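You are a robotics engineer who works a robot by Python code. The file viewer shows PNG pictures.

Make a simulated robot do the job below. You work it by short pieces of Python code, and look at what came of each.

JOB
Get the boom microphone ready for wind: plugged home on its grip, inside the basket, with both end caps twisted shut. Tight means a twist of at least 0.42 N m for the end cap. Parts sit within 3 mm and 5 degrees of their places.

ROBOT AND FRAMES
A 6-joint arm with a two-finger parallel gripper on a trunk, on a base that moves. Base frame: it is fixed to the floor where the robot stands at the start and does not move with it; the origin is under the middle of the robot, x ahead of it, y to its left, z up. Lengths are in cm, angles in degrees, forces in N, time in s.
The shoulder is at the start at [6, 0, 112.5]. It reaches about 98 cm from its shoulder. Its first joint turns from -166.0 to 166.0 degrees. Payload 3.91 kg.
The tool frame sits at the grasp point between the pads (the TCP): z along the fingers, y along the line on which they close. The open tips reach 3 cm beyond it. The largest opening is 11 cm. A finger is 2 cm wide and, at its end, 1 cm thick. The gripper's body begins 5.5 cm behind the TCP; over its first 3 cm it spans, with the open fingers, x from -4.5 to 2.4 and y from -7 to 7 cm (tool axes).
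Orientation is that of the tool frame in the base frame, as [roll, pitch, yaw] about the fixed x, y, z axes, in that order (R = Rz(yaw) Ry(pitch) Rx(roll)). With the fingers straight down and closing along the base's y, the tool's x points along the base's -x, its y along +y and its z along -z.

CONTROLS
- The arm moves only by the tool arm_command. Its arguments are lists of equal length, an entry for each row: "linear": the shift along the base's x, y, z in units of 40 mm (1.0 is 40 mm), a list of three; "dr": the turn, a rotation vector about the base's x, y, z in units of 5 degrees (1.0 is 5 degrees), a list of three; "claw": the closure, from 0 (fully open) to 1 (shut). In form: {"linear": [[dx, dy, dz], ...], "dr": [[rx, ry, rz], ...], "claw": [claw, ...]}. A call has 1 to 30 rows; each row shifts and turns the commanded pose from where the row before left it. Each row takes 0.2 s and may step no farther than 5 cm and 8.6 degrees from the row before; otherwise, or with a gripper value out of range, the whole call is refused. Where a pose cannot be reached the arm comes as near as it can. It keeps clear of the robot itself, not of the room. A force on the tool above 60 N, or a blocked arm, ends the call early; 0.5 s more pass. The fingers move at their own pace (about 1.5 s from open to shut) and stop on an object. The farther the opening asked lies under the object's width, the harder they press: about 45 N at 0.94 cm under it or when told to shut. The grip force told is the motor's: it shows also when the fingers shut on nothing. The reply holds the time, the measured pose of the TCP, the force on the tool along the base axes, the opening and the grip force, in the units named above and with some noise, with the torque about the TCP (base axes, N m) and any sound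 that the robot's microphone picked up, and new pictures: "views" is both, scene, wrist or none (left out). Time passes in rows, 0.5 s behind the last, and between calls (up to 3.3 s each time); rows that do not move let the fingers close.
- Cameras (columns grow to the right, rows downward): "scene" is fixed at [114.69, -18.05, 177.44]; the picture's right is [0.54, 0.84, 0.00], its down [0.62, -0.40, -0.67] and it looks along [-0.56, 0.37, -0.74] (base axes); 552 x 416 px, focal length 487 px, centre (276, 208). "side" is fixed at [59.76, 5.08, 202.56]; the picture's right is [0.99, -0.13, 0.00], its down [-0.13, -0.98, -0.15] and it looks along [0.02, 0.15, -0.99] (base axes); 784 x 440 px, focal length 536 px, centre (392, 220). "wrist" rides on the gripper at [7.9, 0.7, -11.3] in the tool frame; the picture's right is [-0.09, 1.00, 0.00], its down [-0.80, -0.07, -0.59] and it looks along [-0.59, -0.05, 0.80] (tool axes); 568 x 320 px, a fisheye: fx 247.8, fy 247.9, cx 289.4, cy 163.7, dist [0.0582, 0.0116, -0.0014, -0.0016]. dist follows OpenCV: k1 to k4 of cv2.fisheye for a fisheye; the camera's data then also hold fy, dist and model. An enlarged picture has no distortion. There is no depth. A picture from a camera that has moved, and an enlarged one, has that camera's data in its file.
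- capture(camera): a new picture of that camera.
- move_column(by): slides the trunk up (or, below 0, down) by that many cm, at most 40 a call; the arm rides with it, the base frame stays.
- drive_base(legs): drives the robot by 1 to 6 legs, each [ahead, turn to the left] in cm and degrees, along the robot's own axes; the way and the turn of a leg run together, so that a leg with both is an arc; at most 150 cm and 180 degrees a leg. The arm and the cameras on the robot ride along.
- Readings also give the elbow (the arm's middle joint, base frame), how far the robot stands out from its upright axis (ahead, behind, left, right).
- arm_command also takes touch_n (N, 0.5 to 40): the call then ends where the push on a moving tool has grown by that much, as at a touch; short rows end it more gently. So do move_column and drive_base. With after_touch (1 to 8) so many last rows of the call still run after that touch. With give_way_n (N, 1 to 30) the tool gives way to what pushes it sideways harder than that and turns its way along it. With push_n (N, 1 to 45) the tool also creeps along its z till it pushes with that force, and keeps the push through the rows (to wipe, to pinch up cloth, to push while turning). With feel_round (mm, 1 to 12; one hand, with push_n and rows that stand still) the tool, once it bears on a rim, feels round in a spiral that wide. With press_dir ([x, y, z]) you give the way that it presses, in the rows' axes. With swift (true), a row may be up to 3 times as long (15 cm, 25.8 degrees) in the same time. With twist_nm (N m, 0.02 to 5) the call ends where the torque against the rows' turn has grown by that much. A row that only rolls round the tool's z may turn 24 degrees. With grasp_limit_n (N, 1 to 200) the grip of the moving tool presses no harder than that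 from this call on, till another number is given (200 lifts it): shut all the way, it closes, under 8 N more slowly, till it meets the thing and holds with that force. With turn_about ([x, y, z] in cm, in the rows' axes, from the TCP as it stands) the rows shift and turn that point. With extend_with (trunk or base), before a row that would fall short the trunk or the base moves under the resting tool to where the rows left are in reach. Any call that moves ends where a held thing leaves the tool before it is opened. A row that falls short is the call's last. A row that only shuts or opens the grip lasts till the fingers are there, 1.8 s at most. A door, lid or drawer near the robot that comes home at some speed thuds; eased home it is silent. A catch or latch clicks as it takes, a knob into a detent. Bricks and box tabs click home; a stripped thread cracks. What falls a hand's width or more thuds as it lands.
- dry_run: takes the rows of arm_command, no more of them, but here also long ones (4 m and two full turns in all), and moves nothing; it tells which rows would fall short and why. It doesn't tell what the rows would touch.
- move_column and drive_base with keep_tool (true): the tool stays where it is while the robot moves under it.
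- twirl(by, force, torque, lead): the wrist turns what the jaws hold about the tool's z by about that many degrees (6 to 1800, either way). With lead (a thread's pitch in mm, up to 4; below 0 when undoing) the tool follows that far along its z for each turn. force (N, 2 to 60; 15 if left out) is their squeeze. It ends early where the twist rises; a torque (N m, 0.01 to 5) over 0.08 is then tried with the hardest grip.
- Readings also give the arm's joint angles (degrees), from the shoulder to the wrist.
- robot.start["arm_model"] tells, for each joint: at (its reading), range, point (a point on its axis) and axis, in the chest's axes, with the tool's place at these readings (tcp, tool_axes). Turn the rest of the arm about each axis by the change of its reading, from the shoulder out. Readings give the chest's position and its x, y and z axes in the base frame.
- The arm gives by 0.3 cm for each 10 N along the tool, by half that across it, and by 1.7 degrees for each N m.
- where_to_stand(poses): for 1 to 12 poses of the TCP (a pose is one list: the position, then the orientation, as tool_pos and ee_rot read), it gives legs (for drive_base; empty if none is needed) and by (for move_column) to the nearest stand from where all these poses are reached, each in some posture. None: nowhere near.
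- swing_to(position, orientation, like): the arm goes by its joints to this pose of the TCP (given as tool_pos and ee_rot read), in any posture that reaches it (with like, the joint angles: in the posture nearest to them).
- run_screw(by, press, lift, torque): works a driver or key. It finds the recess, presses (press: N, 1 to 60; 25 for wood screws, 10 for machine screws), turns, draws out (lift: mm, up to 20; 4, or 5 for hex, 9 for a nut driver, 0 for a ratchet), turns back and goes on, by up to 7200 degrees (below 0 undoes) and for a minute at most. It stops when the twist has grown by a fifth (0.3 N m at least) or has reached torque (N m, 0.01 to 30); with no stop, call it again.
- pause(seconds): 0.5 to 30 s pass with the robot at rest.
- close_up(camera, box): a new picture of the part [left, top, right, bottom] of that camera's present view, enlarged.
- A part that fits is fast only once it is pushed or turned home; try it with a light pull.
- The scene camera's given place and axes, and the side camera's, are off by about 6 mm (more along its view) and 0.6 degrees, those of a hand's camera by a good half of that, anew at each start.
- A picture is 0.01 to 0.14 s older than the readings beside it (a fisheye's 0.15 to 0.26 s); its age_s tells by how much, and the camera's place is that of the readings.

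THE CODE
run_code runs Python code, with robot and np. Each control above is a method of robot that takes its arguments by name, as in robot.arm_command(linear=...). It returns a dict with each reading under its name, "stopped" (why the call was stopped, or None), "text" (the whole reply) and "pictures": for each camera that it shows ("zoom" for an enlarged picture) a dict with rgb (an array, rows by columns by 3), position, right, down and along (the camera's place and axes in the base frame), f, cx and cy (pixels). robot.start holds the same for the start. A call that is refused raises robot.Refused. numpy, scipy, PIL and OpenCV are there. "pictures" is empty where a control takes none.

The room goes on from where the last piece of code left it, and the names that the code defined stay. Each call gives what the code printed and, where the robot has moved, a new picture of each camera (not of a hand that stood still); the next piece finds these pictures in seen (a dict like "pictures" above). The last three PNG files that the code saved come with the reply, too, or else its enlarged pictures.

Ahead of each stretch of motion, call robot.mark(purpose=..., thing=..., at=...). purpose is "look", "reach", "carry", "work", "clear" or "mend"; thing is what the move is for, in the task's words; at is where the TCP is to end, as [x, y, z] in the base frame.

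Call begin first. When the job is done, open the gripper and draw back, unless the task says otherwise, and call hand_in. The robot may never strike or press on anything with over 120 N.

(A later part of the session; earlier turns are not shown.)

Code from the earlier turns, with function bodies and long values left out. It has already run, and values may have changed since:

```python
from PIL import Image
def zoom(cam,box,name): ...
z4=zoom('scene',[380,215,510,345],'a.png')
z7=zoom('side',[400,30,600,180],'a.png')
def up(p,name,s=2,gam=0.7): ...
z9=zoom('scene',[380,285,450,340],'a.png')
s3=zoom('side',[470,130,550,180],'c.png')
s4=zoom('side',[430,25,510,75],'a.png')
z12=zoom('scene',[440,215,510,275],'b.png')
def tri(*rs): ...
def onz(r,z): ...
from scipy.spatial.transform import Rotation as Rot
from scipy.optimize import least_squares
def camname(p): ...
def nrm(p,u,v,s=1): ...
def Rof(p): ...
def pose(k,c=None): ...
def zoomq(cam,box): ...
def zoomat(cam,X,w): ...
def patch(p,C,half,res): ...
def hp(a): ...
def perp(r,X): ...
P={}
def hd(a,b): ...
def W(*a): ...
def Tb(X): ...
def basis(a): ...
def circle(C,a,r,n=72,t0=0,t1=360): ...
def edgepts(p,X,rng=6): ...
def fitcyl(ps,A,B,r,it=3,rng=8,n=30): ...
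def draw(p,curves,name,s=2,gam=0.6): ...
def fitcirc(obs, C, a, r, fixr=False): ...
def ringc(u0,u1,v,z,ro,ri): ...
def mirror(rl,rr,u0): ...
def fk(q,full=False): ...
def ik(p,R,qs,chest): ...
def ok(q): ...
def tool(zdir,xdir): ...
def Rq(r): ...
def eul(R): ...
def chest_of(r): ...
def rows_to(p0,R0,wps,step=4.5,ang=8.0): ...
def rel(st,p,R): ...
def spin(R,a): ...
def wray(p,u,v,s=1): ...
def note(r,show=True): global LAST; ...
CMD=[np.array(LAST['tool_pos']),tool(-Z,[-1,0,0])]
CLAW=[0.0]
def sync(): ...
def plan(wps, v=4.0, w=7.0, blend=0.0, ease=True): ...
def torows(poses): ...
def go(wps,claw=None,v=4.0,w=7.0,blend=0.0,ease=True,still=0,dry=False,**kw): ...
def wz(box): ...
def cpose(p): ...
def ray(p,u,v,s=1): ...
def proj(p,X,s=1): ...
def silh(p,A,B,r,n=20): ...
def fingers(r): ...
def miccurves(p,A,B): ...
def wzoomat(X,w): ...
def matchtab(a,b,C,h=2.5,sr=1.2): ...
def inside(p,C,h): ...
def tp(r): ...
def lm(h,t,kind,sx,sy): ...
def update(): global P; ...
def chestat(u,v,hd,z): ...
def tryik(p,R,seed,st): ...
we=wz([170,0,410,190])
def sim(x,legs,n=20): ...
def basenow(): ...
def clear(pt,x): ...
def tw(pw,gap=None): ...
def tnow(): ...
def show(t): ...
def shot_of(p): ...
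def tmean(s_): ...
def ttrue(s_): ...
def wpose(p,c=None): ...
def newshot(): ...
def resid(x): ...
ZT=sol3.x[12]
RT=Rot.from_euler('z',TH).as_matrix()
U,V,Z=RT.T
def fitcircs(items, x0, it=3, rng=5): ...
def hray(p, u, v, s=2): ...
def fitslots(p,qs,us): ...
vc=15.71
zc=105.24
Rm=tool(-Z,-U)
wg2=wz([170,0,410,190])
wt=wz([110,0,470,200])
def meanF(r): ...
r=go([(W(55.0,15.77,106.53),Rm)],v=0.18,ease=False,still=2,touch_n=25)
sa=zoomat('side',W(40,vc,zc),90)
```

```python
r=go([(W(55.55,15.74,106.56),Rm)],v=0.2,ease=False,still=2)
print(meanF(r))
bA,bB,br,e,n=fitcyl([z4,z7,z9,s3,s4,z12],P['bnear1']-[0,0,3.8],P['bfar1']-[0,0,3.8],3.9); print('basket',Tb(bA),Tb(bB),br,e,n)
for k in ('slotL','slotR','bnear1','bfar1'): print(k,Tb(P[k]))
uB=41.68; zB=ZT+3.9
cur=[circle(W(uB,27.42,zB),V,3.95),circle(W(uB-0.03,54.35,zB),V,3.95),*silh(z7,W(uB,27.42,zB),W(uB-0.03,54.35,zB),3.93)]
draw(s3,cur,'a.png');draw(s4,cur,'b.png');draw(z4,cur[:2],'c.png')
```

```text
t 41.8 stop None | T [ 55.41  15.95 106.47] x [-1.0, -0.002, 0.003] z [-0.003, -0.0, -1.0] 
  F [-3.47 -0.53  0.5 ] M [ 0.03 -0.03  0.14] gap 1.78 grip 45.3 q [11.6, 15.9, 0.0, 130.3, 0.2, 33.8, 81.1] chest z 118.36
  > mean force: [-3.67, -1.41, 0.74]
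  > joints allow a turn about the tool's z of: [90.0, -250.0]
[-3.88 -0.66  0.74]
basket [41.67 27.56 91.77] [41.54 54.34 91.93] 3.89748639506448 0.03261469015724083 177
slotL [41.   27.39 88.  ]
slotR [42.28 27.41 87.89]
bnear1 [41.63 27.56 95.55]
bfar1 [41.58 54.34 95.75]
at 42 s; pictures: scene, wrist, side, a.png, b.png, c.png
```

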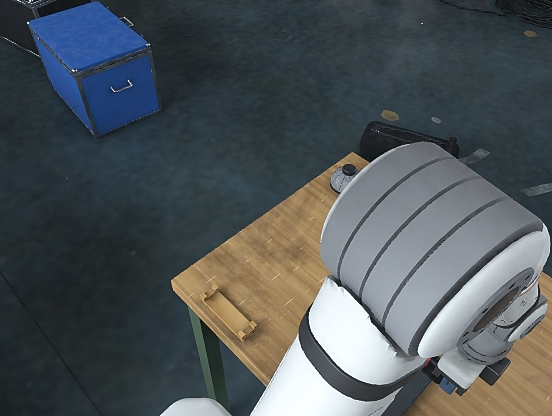

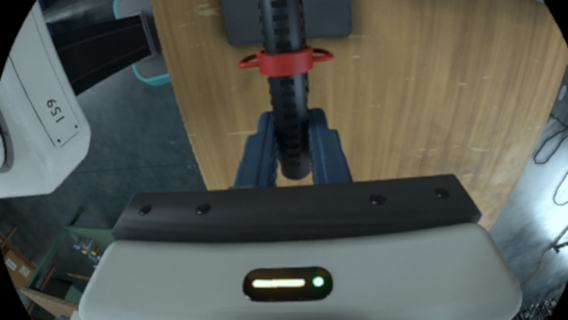

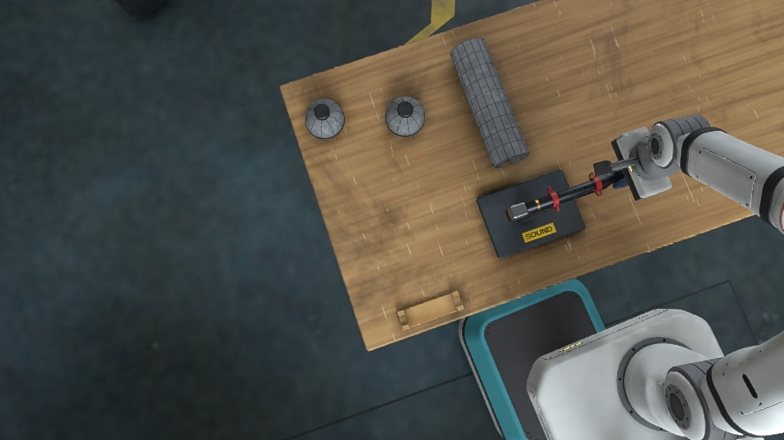

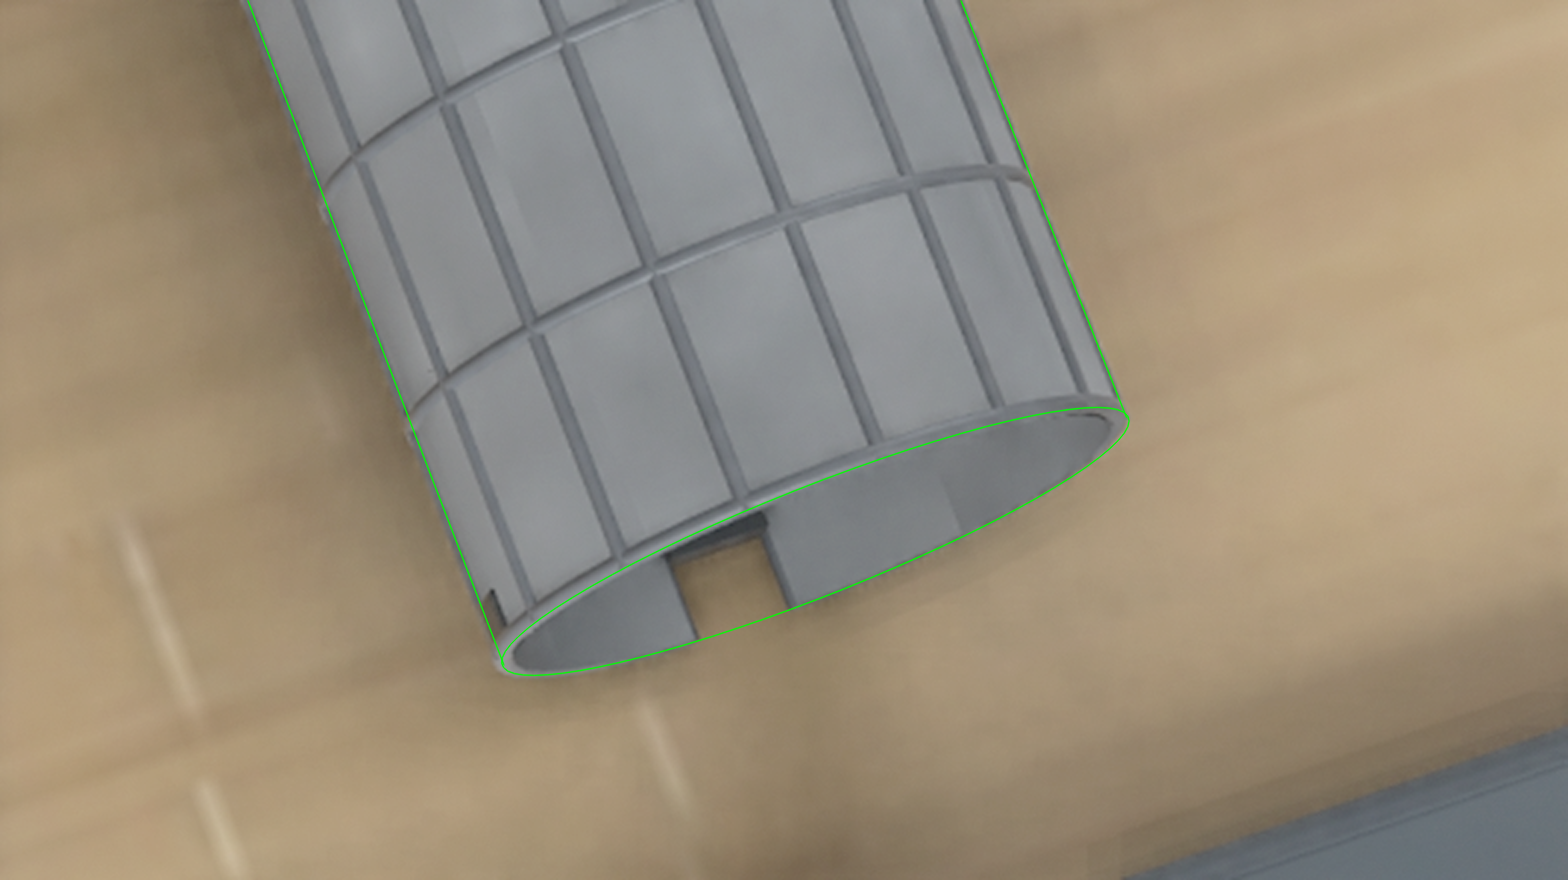

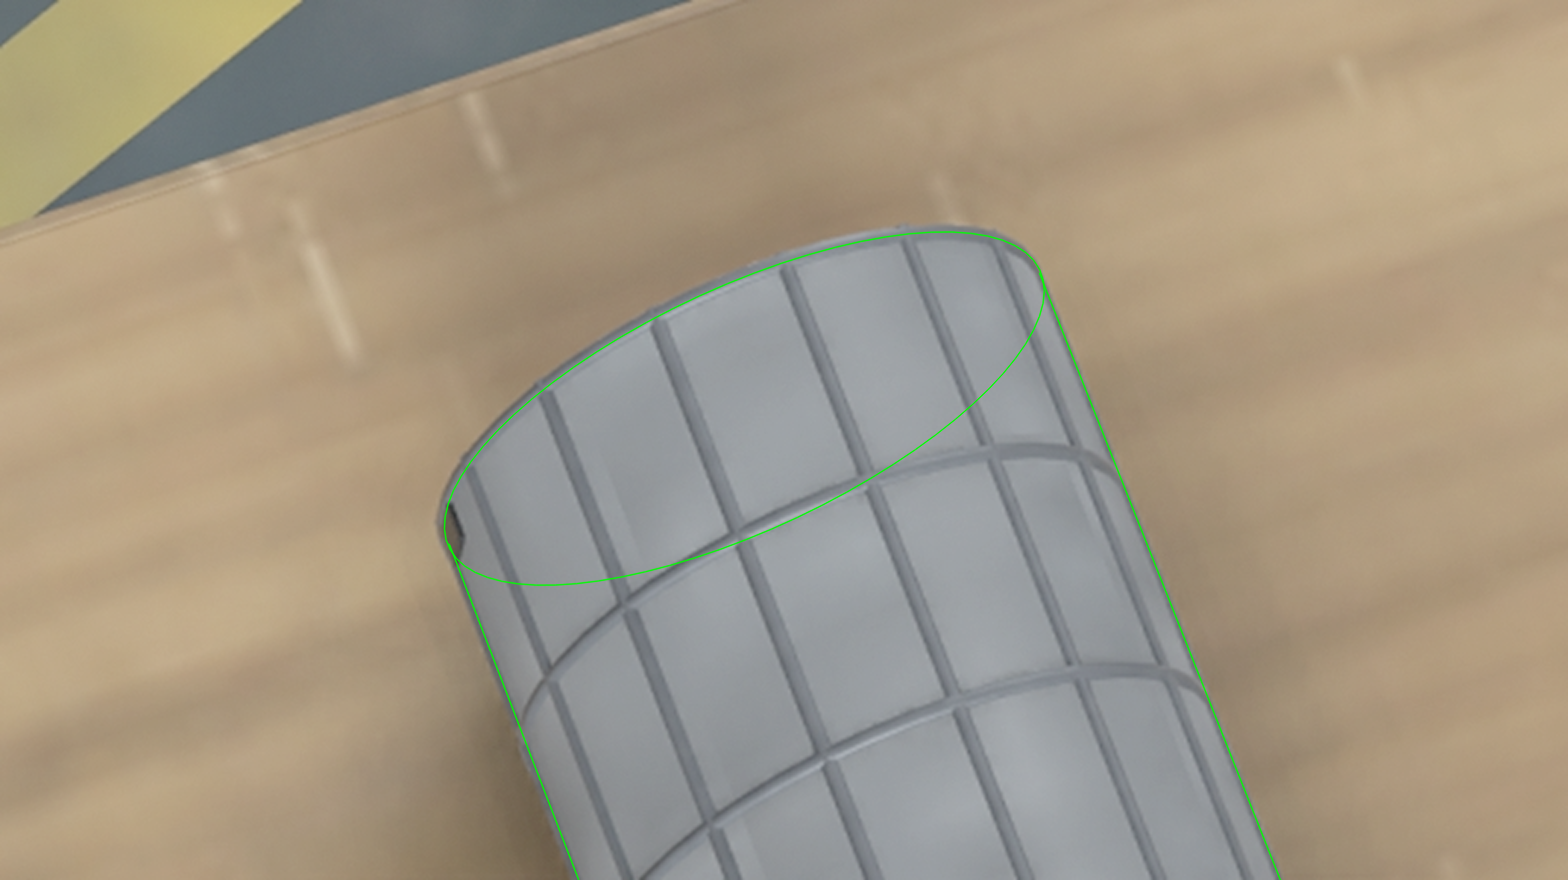

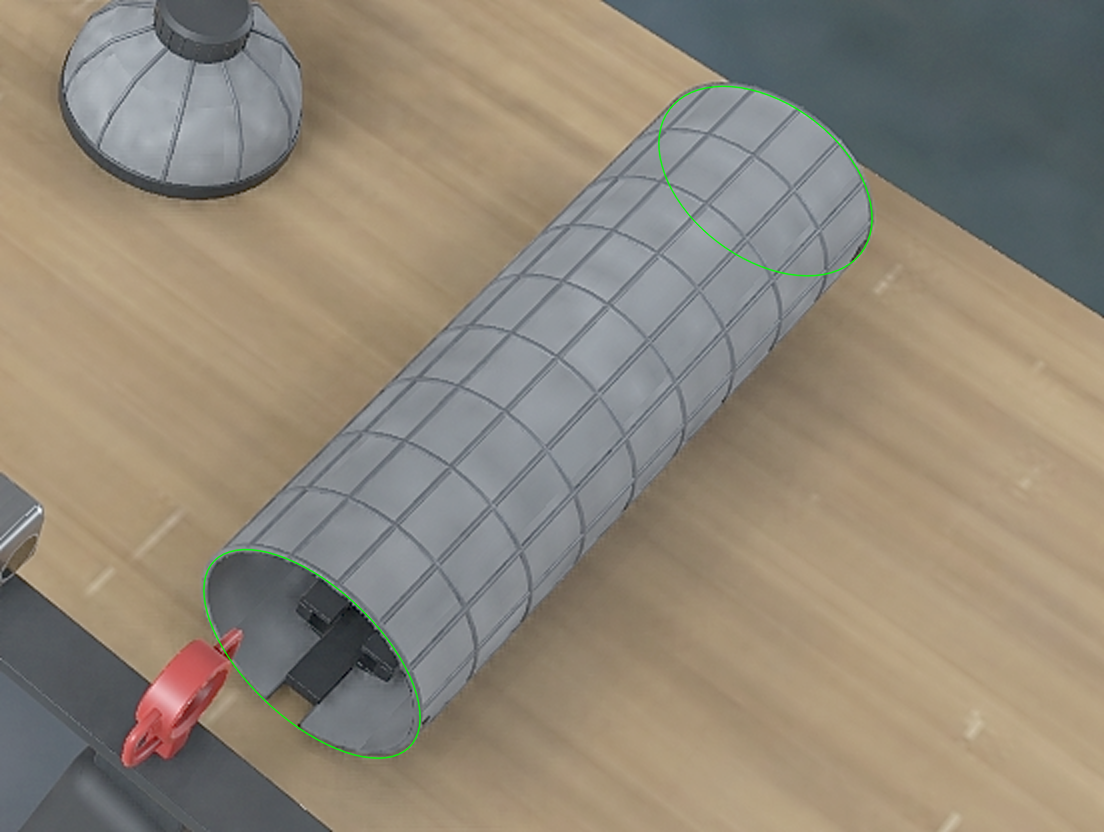

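```python
uB=41.63; zB=91.8; vB=40.93
Rb=tool(-Z,-V)
robot.mark(purpose='clear',thing='boom microphone',at=W(55.55,15.74,113).tolist())
r=note(robot.arm_command(linear=[[0,0,0]],dr=[[0,0,0]],claw=[0.62])); CLAW[0]=0.62
wps=[(W(55.55,15.9,114.5),Rm),(W(46,33,112),tool(-Z,-V-0.3*U)),(W(uB,vB,106),Rb),(W(uB,vB,100.5),Rb)]
go(wps,blend=1.0,dry=True)
robot.mark(purpose='reach',thing='basket',at=W(uB,vB,zB+0.2).tolist())
r=go(wps,blend=1.0,claw=lambda n:np.interp(np.arange(n),[0,2,9,n],[0.62,0.62,0,0]),still=1)
show(tnow())
wa2=wz([110,0,470,200]); s_=newshot()
cur=[circle(W(uB,27.42,zB),V,3.97),circle(W(uB,54.45,zB),V,3.97),*silh(wa2,W(uB,27.42,zB),W(uB,54.45,zB),3.96)]
draw(wa2,cur,'a.png')
sa=zoomat('side',W(45,vc,104),150); up(sa,'b.png')
```

```text
t 43.0 stop None | T [ 55.41  15.97 106.48] x [-1.0, -0.002, 0.002] z [-0.002, -0.0, -1.0] 
  F [ 0.06  0.29 -0.2 ] M [-0.   -0.02 -0.02] gap 4.16 grip 0.1 q [11.5, 15.9, 0.0, 130.3, 0.0, 33.8, 81.3] chest z 118.36
  > mean force: [0.22, -0.27, -0.65]
  > joints allow a turn about the tool's z of: [90.0, -250.0]
19 rows: every row is in reach
t 47.3 stop None | T [ 41.65  41.15 100.46] x [0.001, -1.0, 0.0] z [0.002, 0.0, -1.0] 
  F [-0.47  0.2   0.  ] M [-0.02  0.01  0.03] gap 10.97 grip 0.1 q [-4.4, 49.1, 0.0, 80.5, -0.2, 50.4, 7.5] chest z 118.36
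  > joints allow a turn about the tool's z of: [160.0, -180.0]
  cam-derived T [ 41.43  41.16 100.36] x [-0.0003, -1.0, -0.0001] z [0.003, 0.0001, -1.0]
at 47 s; pictures: scene, wrist, side, a.png, b.png
```

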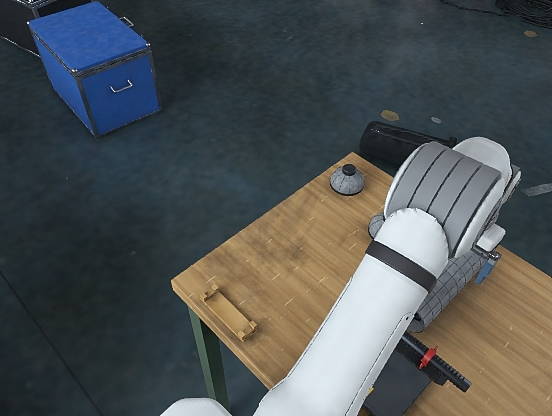

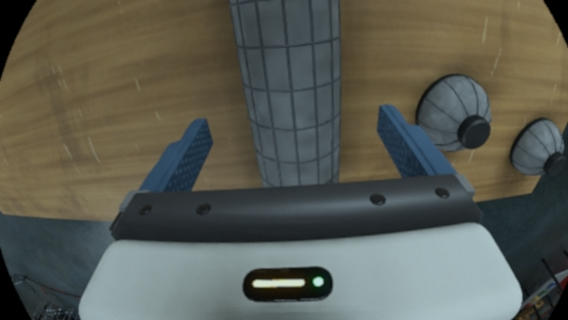

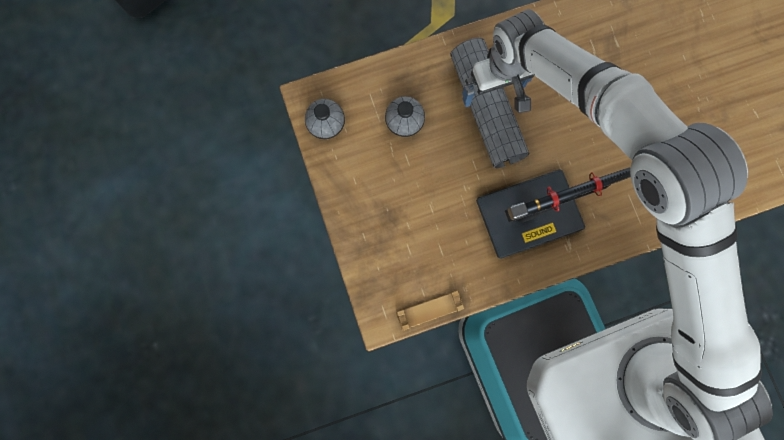

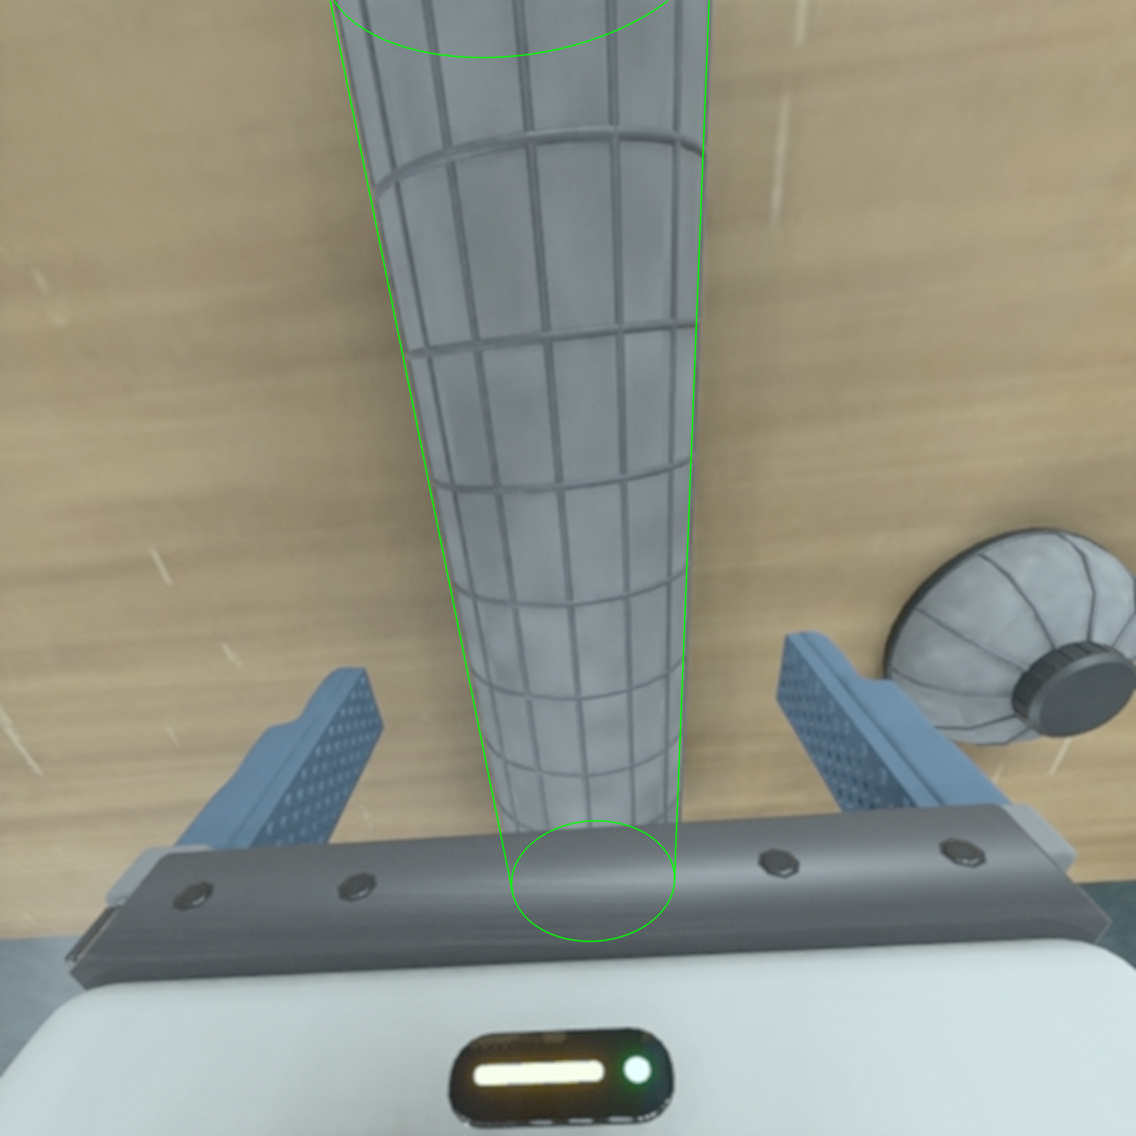

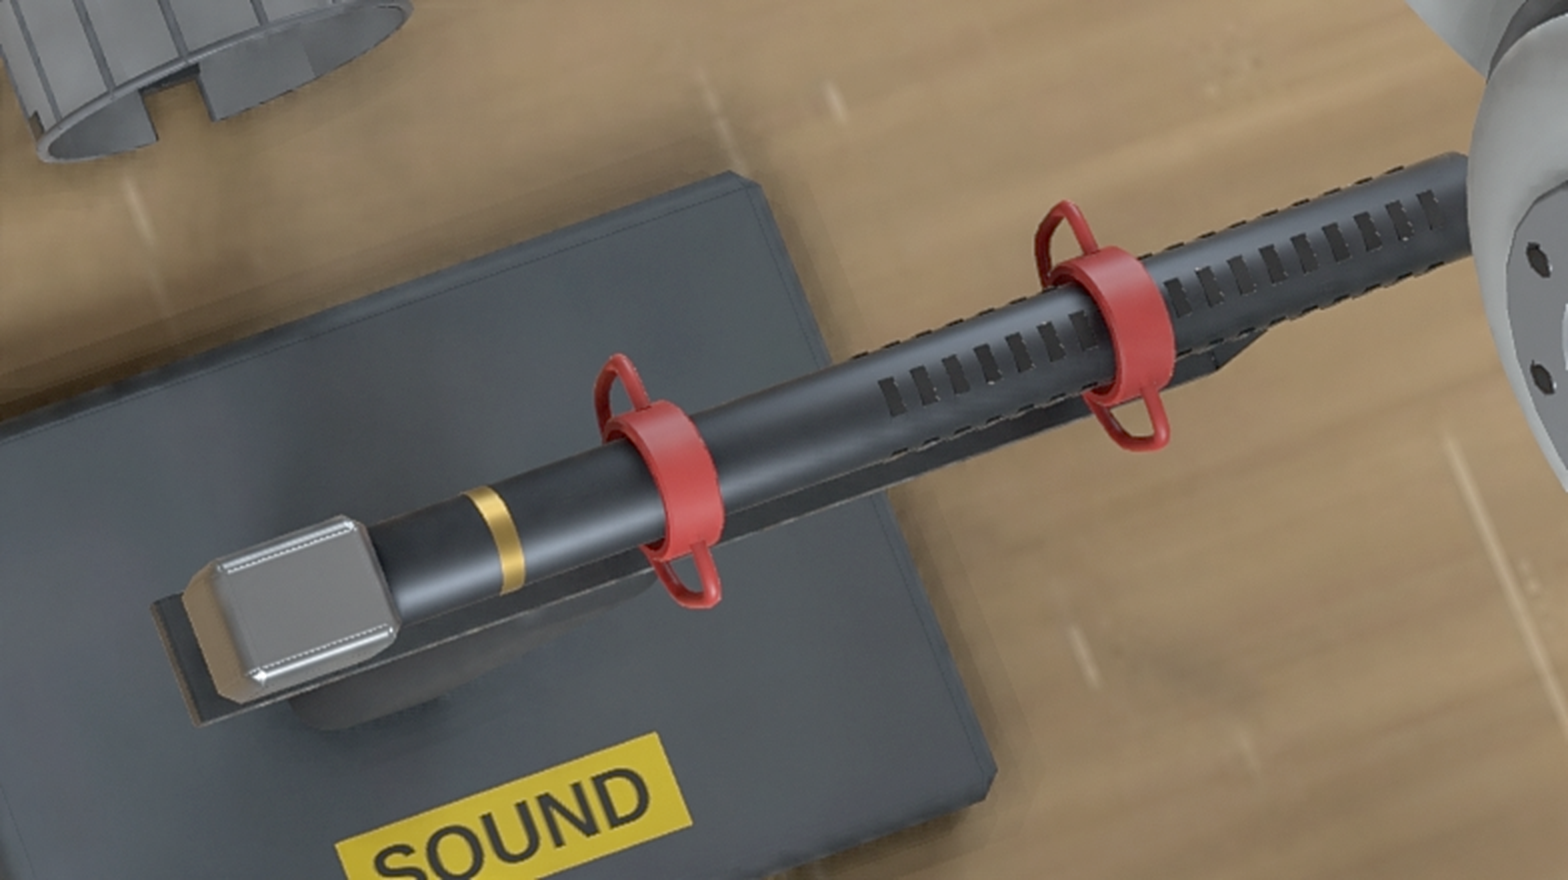

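```python
wcap2=wz([400,55,510,165]); wcap1=wz([490,95,568,195]); sStand=sa
r=go([(W(uB+0.06,vB-0.15,zB+0.25),Rb)],v=2.2)
r=note(robot.arm_command(linear=[[0,0,0]]*2,dr=[[0,0,0]]*2,claw=[1,1],grasp_limit_n=32)); CLAW[0]=1
G2=newshot(); show(tnow()); wb0=wz([110,0,470,200])
up(wcap2,'a.png'); up(wcap1,'b.png'); up(wb0,'c.png')
```

```text
t 49.0 stop None | T [41.58 40.82 92.17] x [-0.001, -1.0, 0.0] z [0.002, -0.0, -1.0] 
  F [ 0.51 -1.02 -0.2 ] M [0.01 0.05 0.02] gap 10.97 grip 0.0 q [-4.4, 56.7, 0.0, 80.4, -0.2, 42.9, 7.6] chest z 118.36
  > joints allow a turn about the tool's z of: [160.0, -180.0]
t 50.7 stop None | T [41.7  41.03 92.05] x [-0.001, -1.0, 0.0] z [0.002, -0.0, -1.0] 
  F [0.04 0.2  0.7 ] M [-0.04 -0.04 -0.01] gap 7.94 grip 29.7 q [-4.4, 56.7, 0.0, 80.4, -0.3, 43.0, 7.6] chest z 118.36
  > mean force: [0.35, -0.11, 0.02]
  > joints allow a turn about the tool's z of: [160.0, -180.0]
  cam-derived T [41.49 40.91 92.09] x [-0.0024, -1.0, 0.0015] z [0.0031, -0.0015, -1.0]
at 51 s; pictures: scene, wrist, side, a.png, b.png, c.png
```

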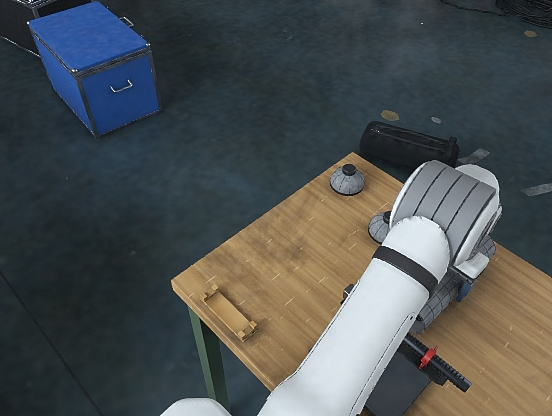

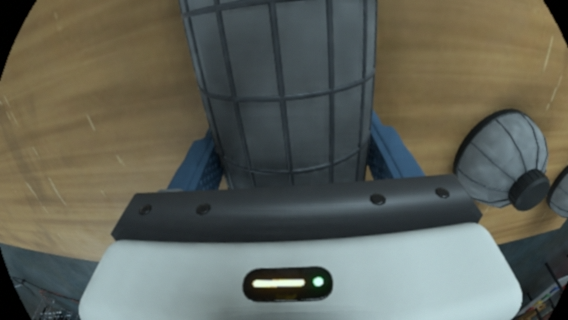

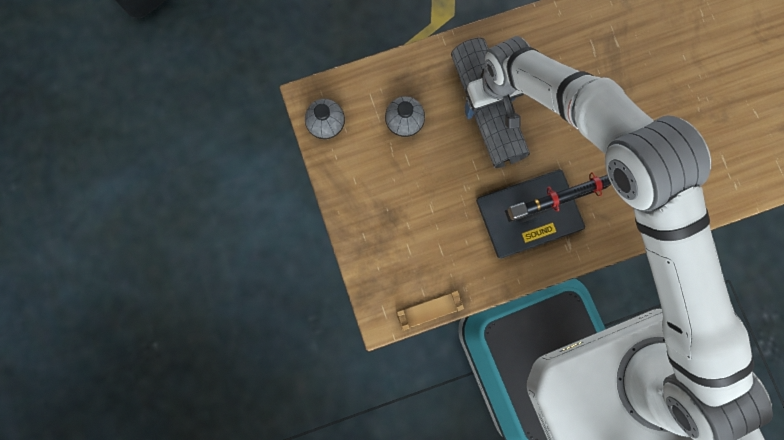

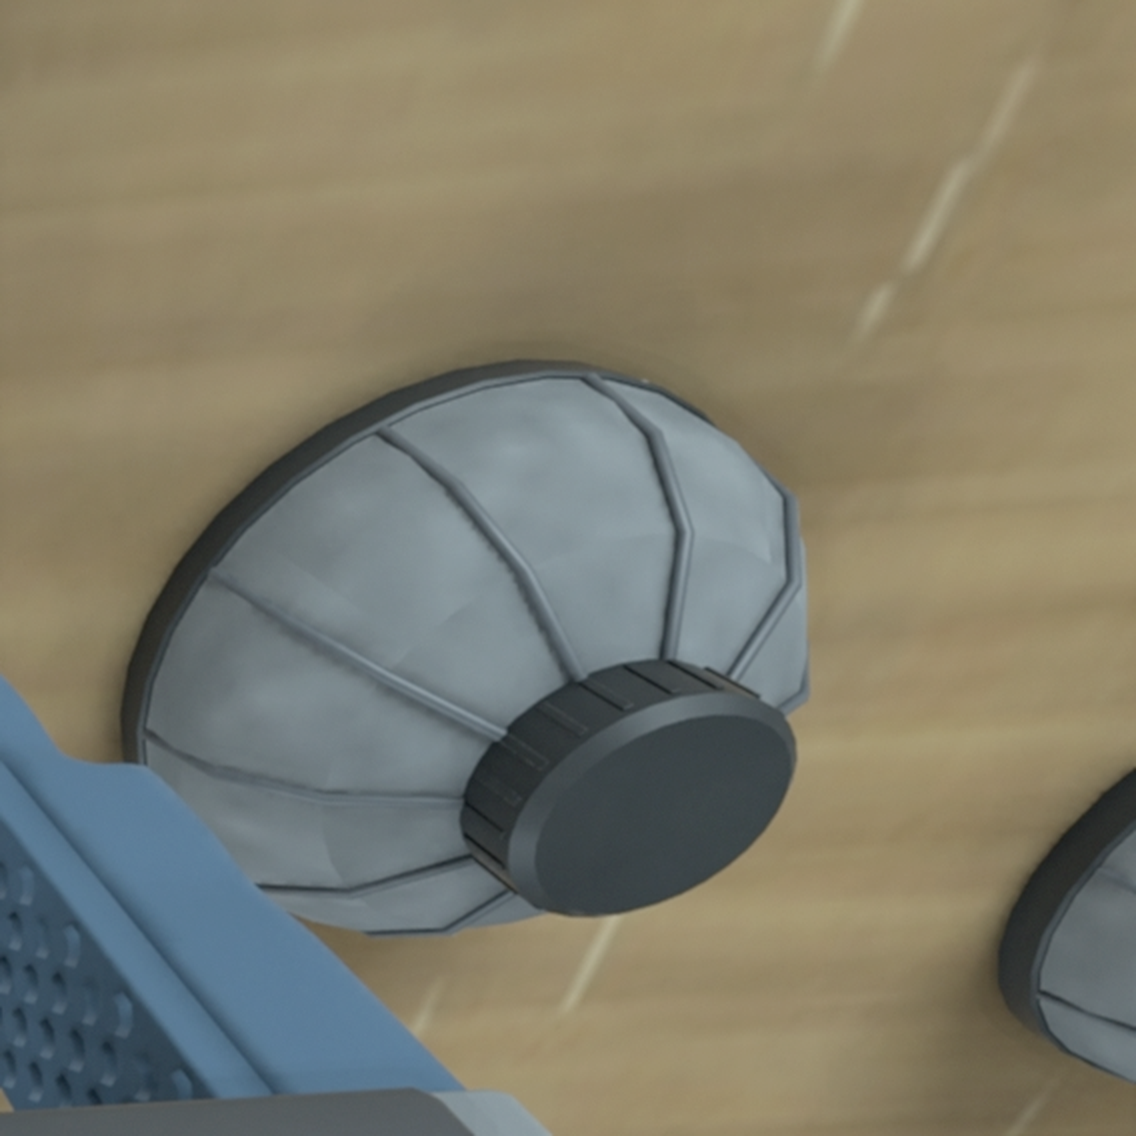

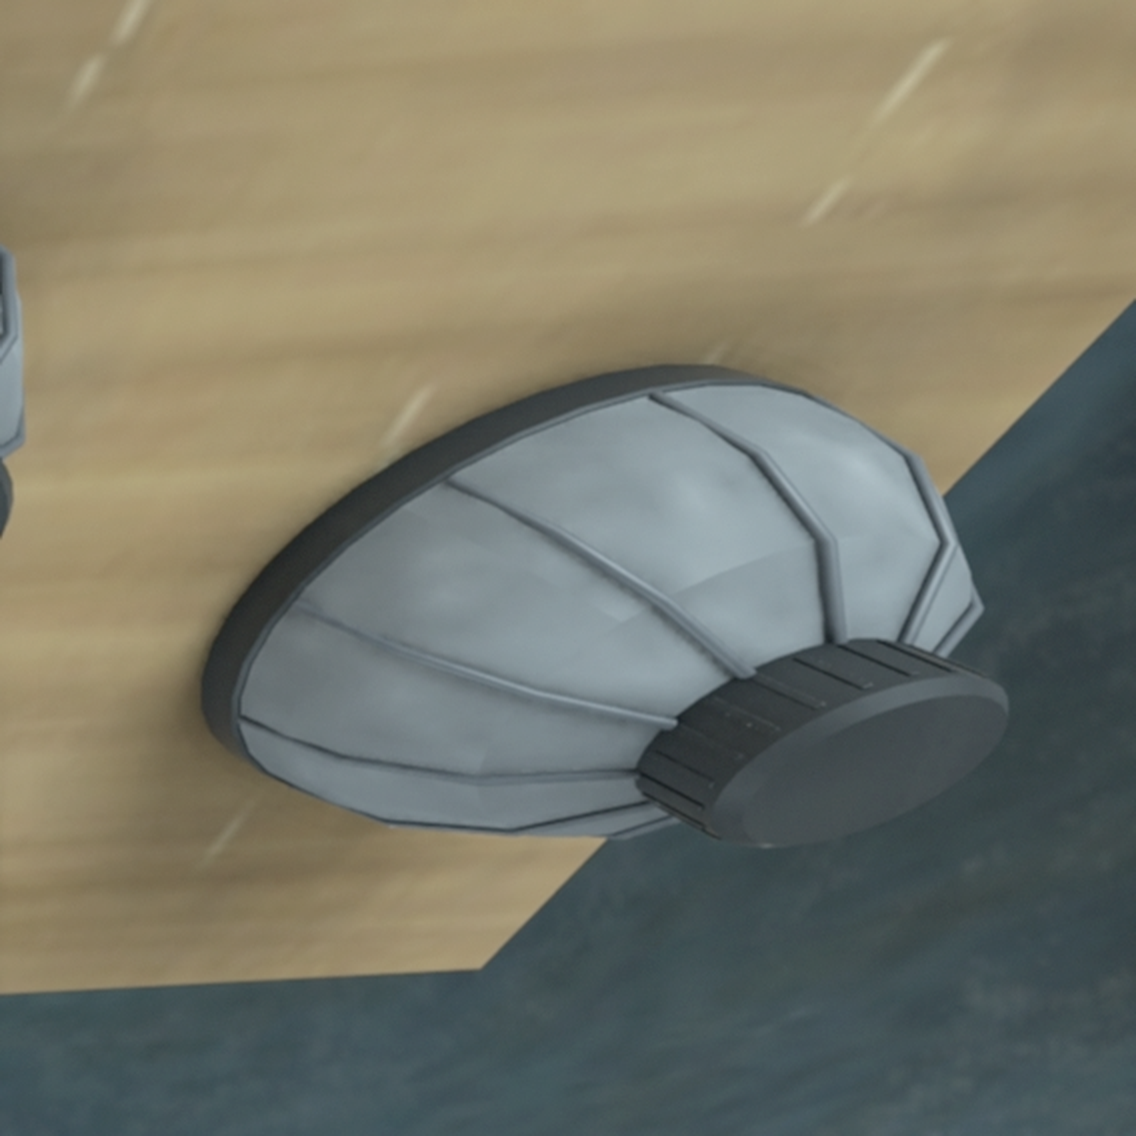

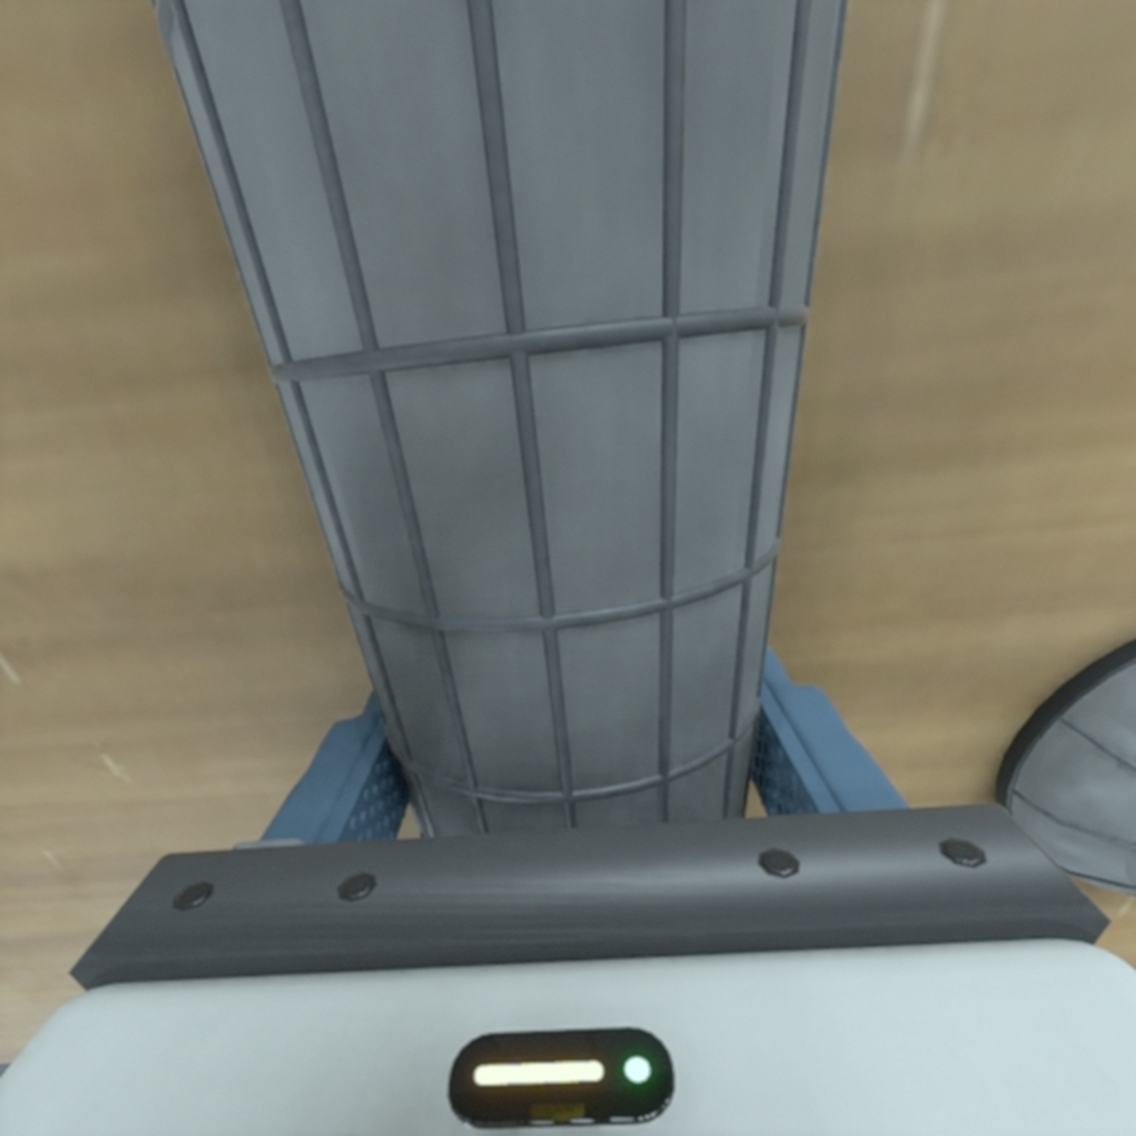

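```python
robot.mark(purpose='carry',thing='basket',at=W(73,15.75,zc+0.3).tolist())
r=go([(W(uB+0.06,vB-0.15,97.5),Rb),(W(56,39,105.6),Rb)],v=3.2,blend=1.0,still=2)
show(tnow()); p,R,_=tnow()
sa=zoomat('side',p-12.5*V,90); up(sa,'a.png',2,0.5)
zc1=zoomat('scene',p-12.5*V,90); up(zc1,'b.png',2,0.5)
```

```text
t 53.0 stop None | T [ 55.96  39.13 105.44] x [-0.001, -1.0, 0.0] z [0.002, -0.0, -1.0] 
  F [-0.73 -0.06 -1.1 ] M [-0.04  0.01  0.04] gap 7.93 grip 29.6 q [8.7, 42.4, 0.0, 84.8, -0.2, 52.9, -5.6] chest z 118.36
  > mean force: [0.5, -0.22, -1.61]
  > joints allow a turn about the tool's z of: [170.0, -160.0]
  cam-derived T [ 55.81  39.23 105.33] x [-0.0027, -1.0, 0.0014] z [0.0026, -0.0014, -1.0]
at 53 s; pictures: scene, wrist, side, a.png, b.png
```

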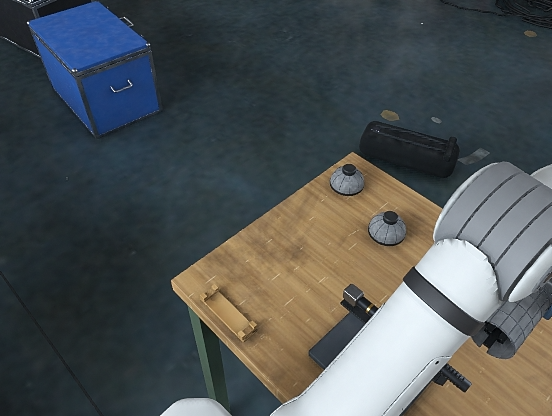

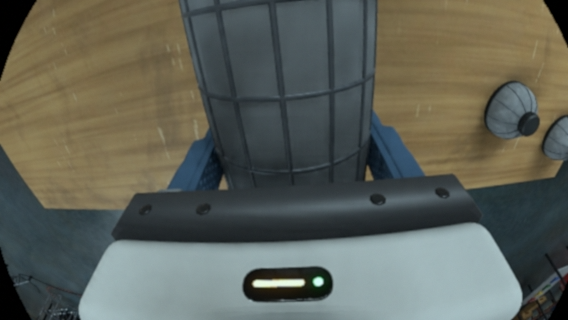

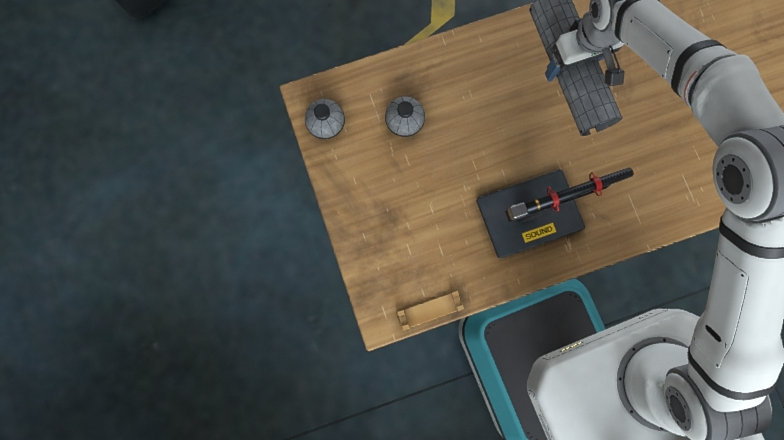

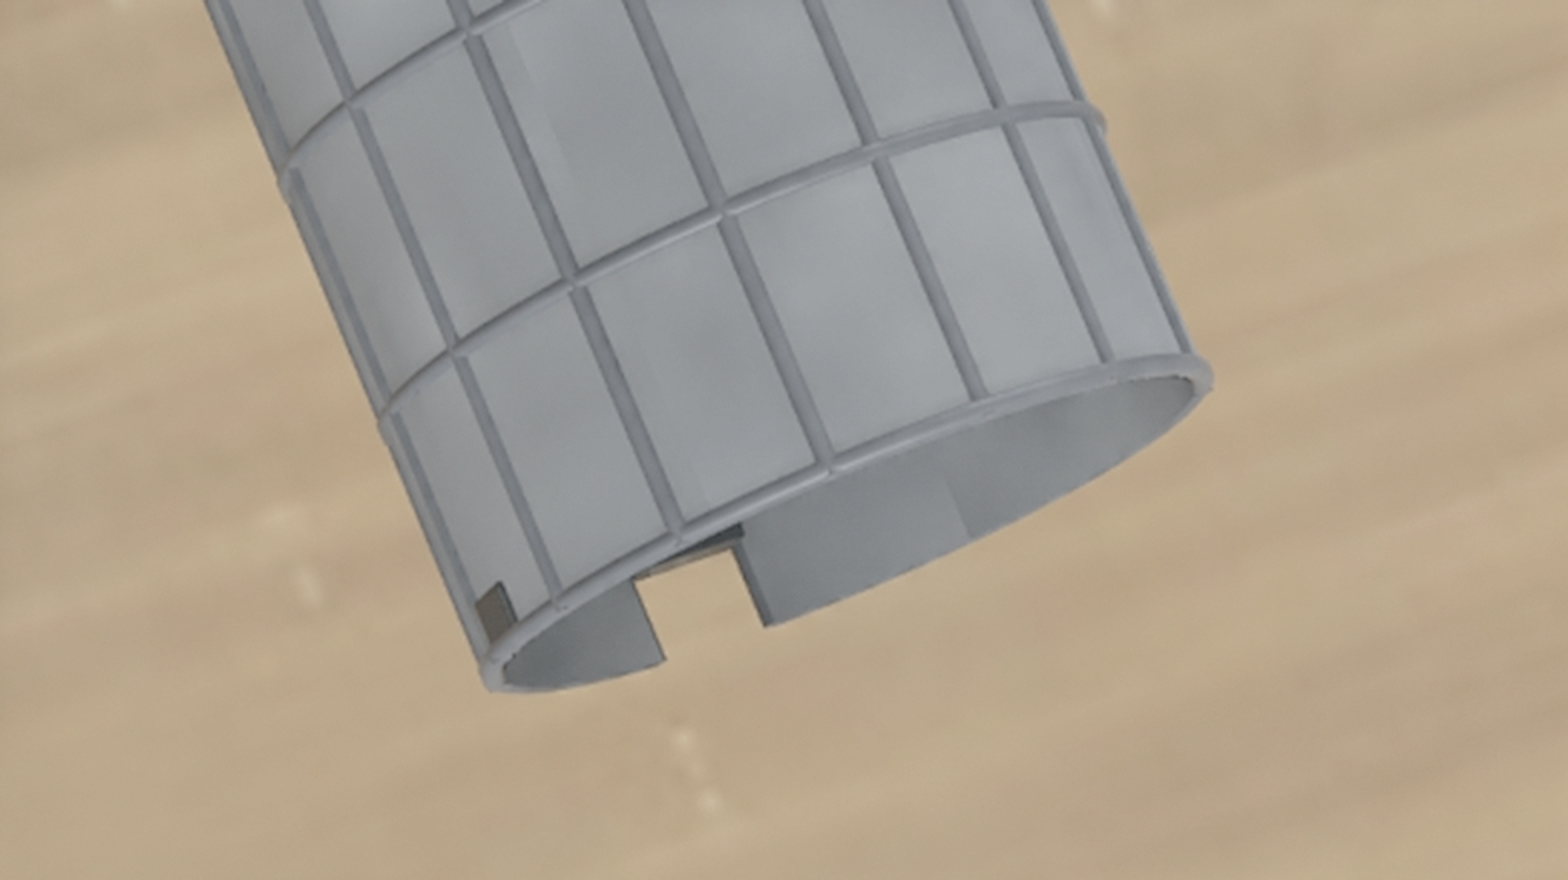

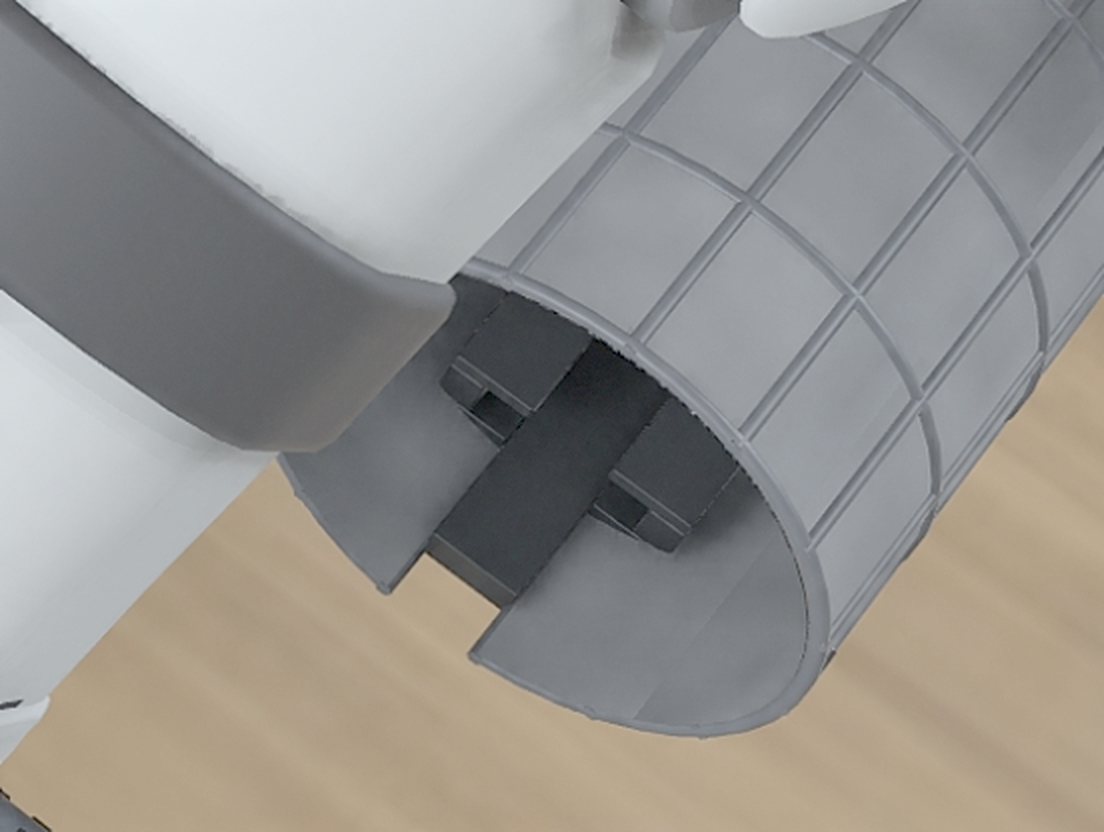

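```python
S3=newshot(); wb1=wz([110,0,470,200])
print('slip check',np.abs(wb1['rgb'][50:400,200:370].astype(float)-wb0['rgb'][50:400,200:370]).mean())
Image.fromarray(np.hstack([wb0['rgb'][:430,150:420],wb1['rgb'][:430,150:420]])).resize((1080,860)).save('a.png')
grid={(7.5,-2):(287,370),(7.5,-1):(373,361),(7.5,0):(517,343),(7.5,1):(670,326),(7.5,2):(772,317),(4.5,-2):(362,607),(4.5,-1):(437,623),(4.5,0):(548,622),(4.5,1):(666,604),(4.5,2):(750,572),(1.5,-1):(476,792),(1.5,0):(568,797),(1.5,1):(664,778),(1.5,2):(733,742)}
def gp(x,a,k,rad=4.0):
    th=np.radians(k*x[6]); return x[:3]+Rot.from_rotvec(np.radians(x[3:6])).as_matrix()@np.array([a*x[7],rad*np.sin(th),-rad*np.cos(th)])
def res(x): return np.r_[np.concatenate([perp(hray(wb0,*q),gp(x,*k)) for k,q in grid.items()]),(x[7]-1)*2]
s=least_squares(res,[0,0,0.27,0,0,0,20,1]); print(s.x,np.abs(s.fun).max(),np.sqrt(np.diag(np.linalg.inv(s.jac.T@s.jac)))*0.01)
p,R,_=ttrue(S3); print('tool',Tb(p))
for n,a,b in [('slotL',(388,593),(665,659)),('slotR',(472,660),(766,627)),('toprib',(630,348),(832,468)),('rib+1',(739,441),(980,410)),('ring2',(749,204),(722,210))]:
    X,e=tri(ray(zc1,*a,2),ray(sa,*b,2)); print(n,Tb(X),R.T@(X-p),round(e[0],3))
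sS=zoomat('side',W(46,vc,104),150)
def standcurves(du,dv,yaw):
    M=Rot.from_euler('z',yaw,degrees=True).as_matrix(); c=np.array([46,15.71,0])
    f=lambda *a: W((np.array(a)-c)@M.T+c+[du,dv,0]); ax=RT@M[:,0]
    cur=[np.array([f(34.11,14.52,102.52),f(53.96,14.52,102.52),f(55.16,14.92,102.36),f(55.16,16.5,102.36),f(53.96,16.9,102.52),f(34.11,16.9,102.52),f(34.11,14.52,102.52)])]
    cur+=[circle(f(u_,15.71,105.24),ax,1.34) for u_ in (42.15,43.15,50.68,51.68)]+silh(sS,f(37.12,15.71,105.24),f(58,15.71,105.24),0.95)+[circle(f(57.98,15.71,105.24),ax,0.95)]
    return cur
draw(sS,standcurves(-0.38,0.05,0),'b.png')
zS=zoomat('scene',W(54,vc,104),92); draw(zS,standcurves(-0.38,0.05,0),'c.png')
```

```text
slip check 4.180425770308124
[-0.03  0.02  0.21 -0.12  0.18 -0.4  23.5   0.99] 0.020296513051662805 [0.03 0.01 0.03 0.15 0.19 0.05 0.13 0.  ]
tool [ 55.88  39.18 105.39]
slotL [ 55.38  25.65 101.36] [13.53  0.49  4.03] 0.011
slotR [ 56.67  25.66 101.25] [13.51 -0.81  4.15] 0.012
toprib [ 55.57  26.38 107.43] [12.8   0.28 -2.03] 0.599
rib+1 [ 57.29  26.41 107.28] [12.77 -1.44 -1.88] 0.484
ring2 [ 55.58  29.46 107.42] [ 9.72  0.28 -2.03] 0.622
at 53 s; pictures: a.png, b.png, c.png
```

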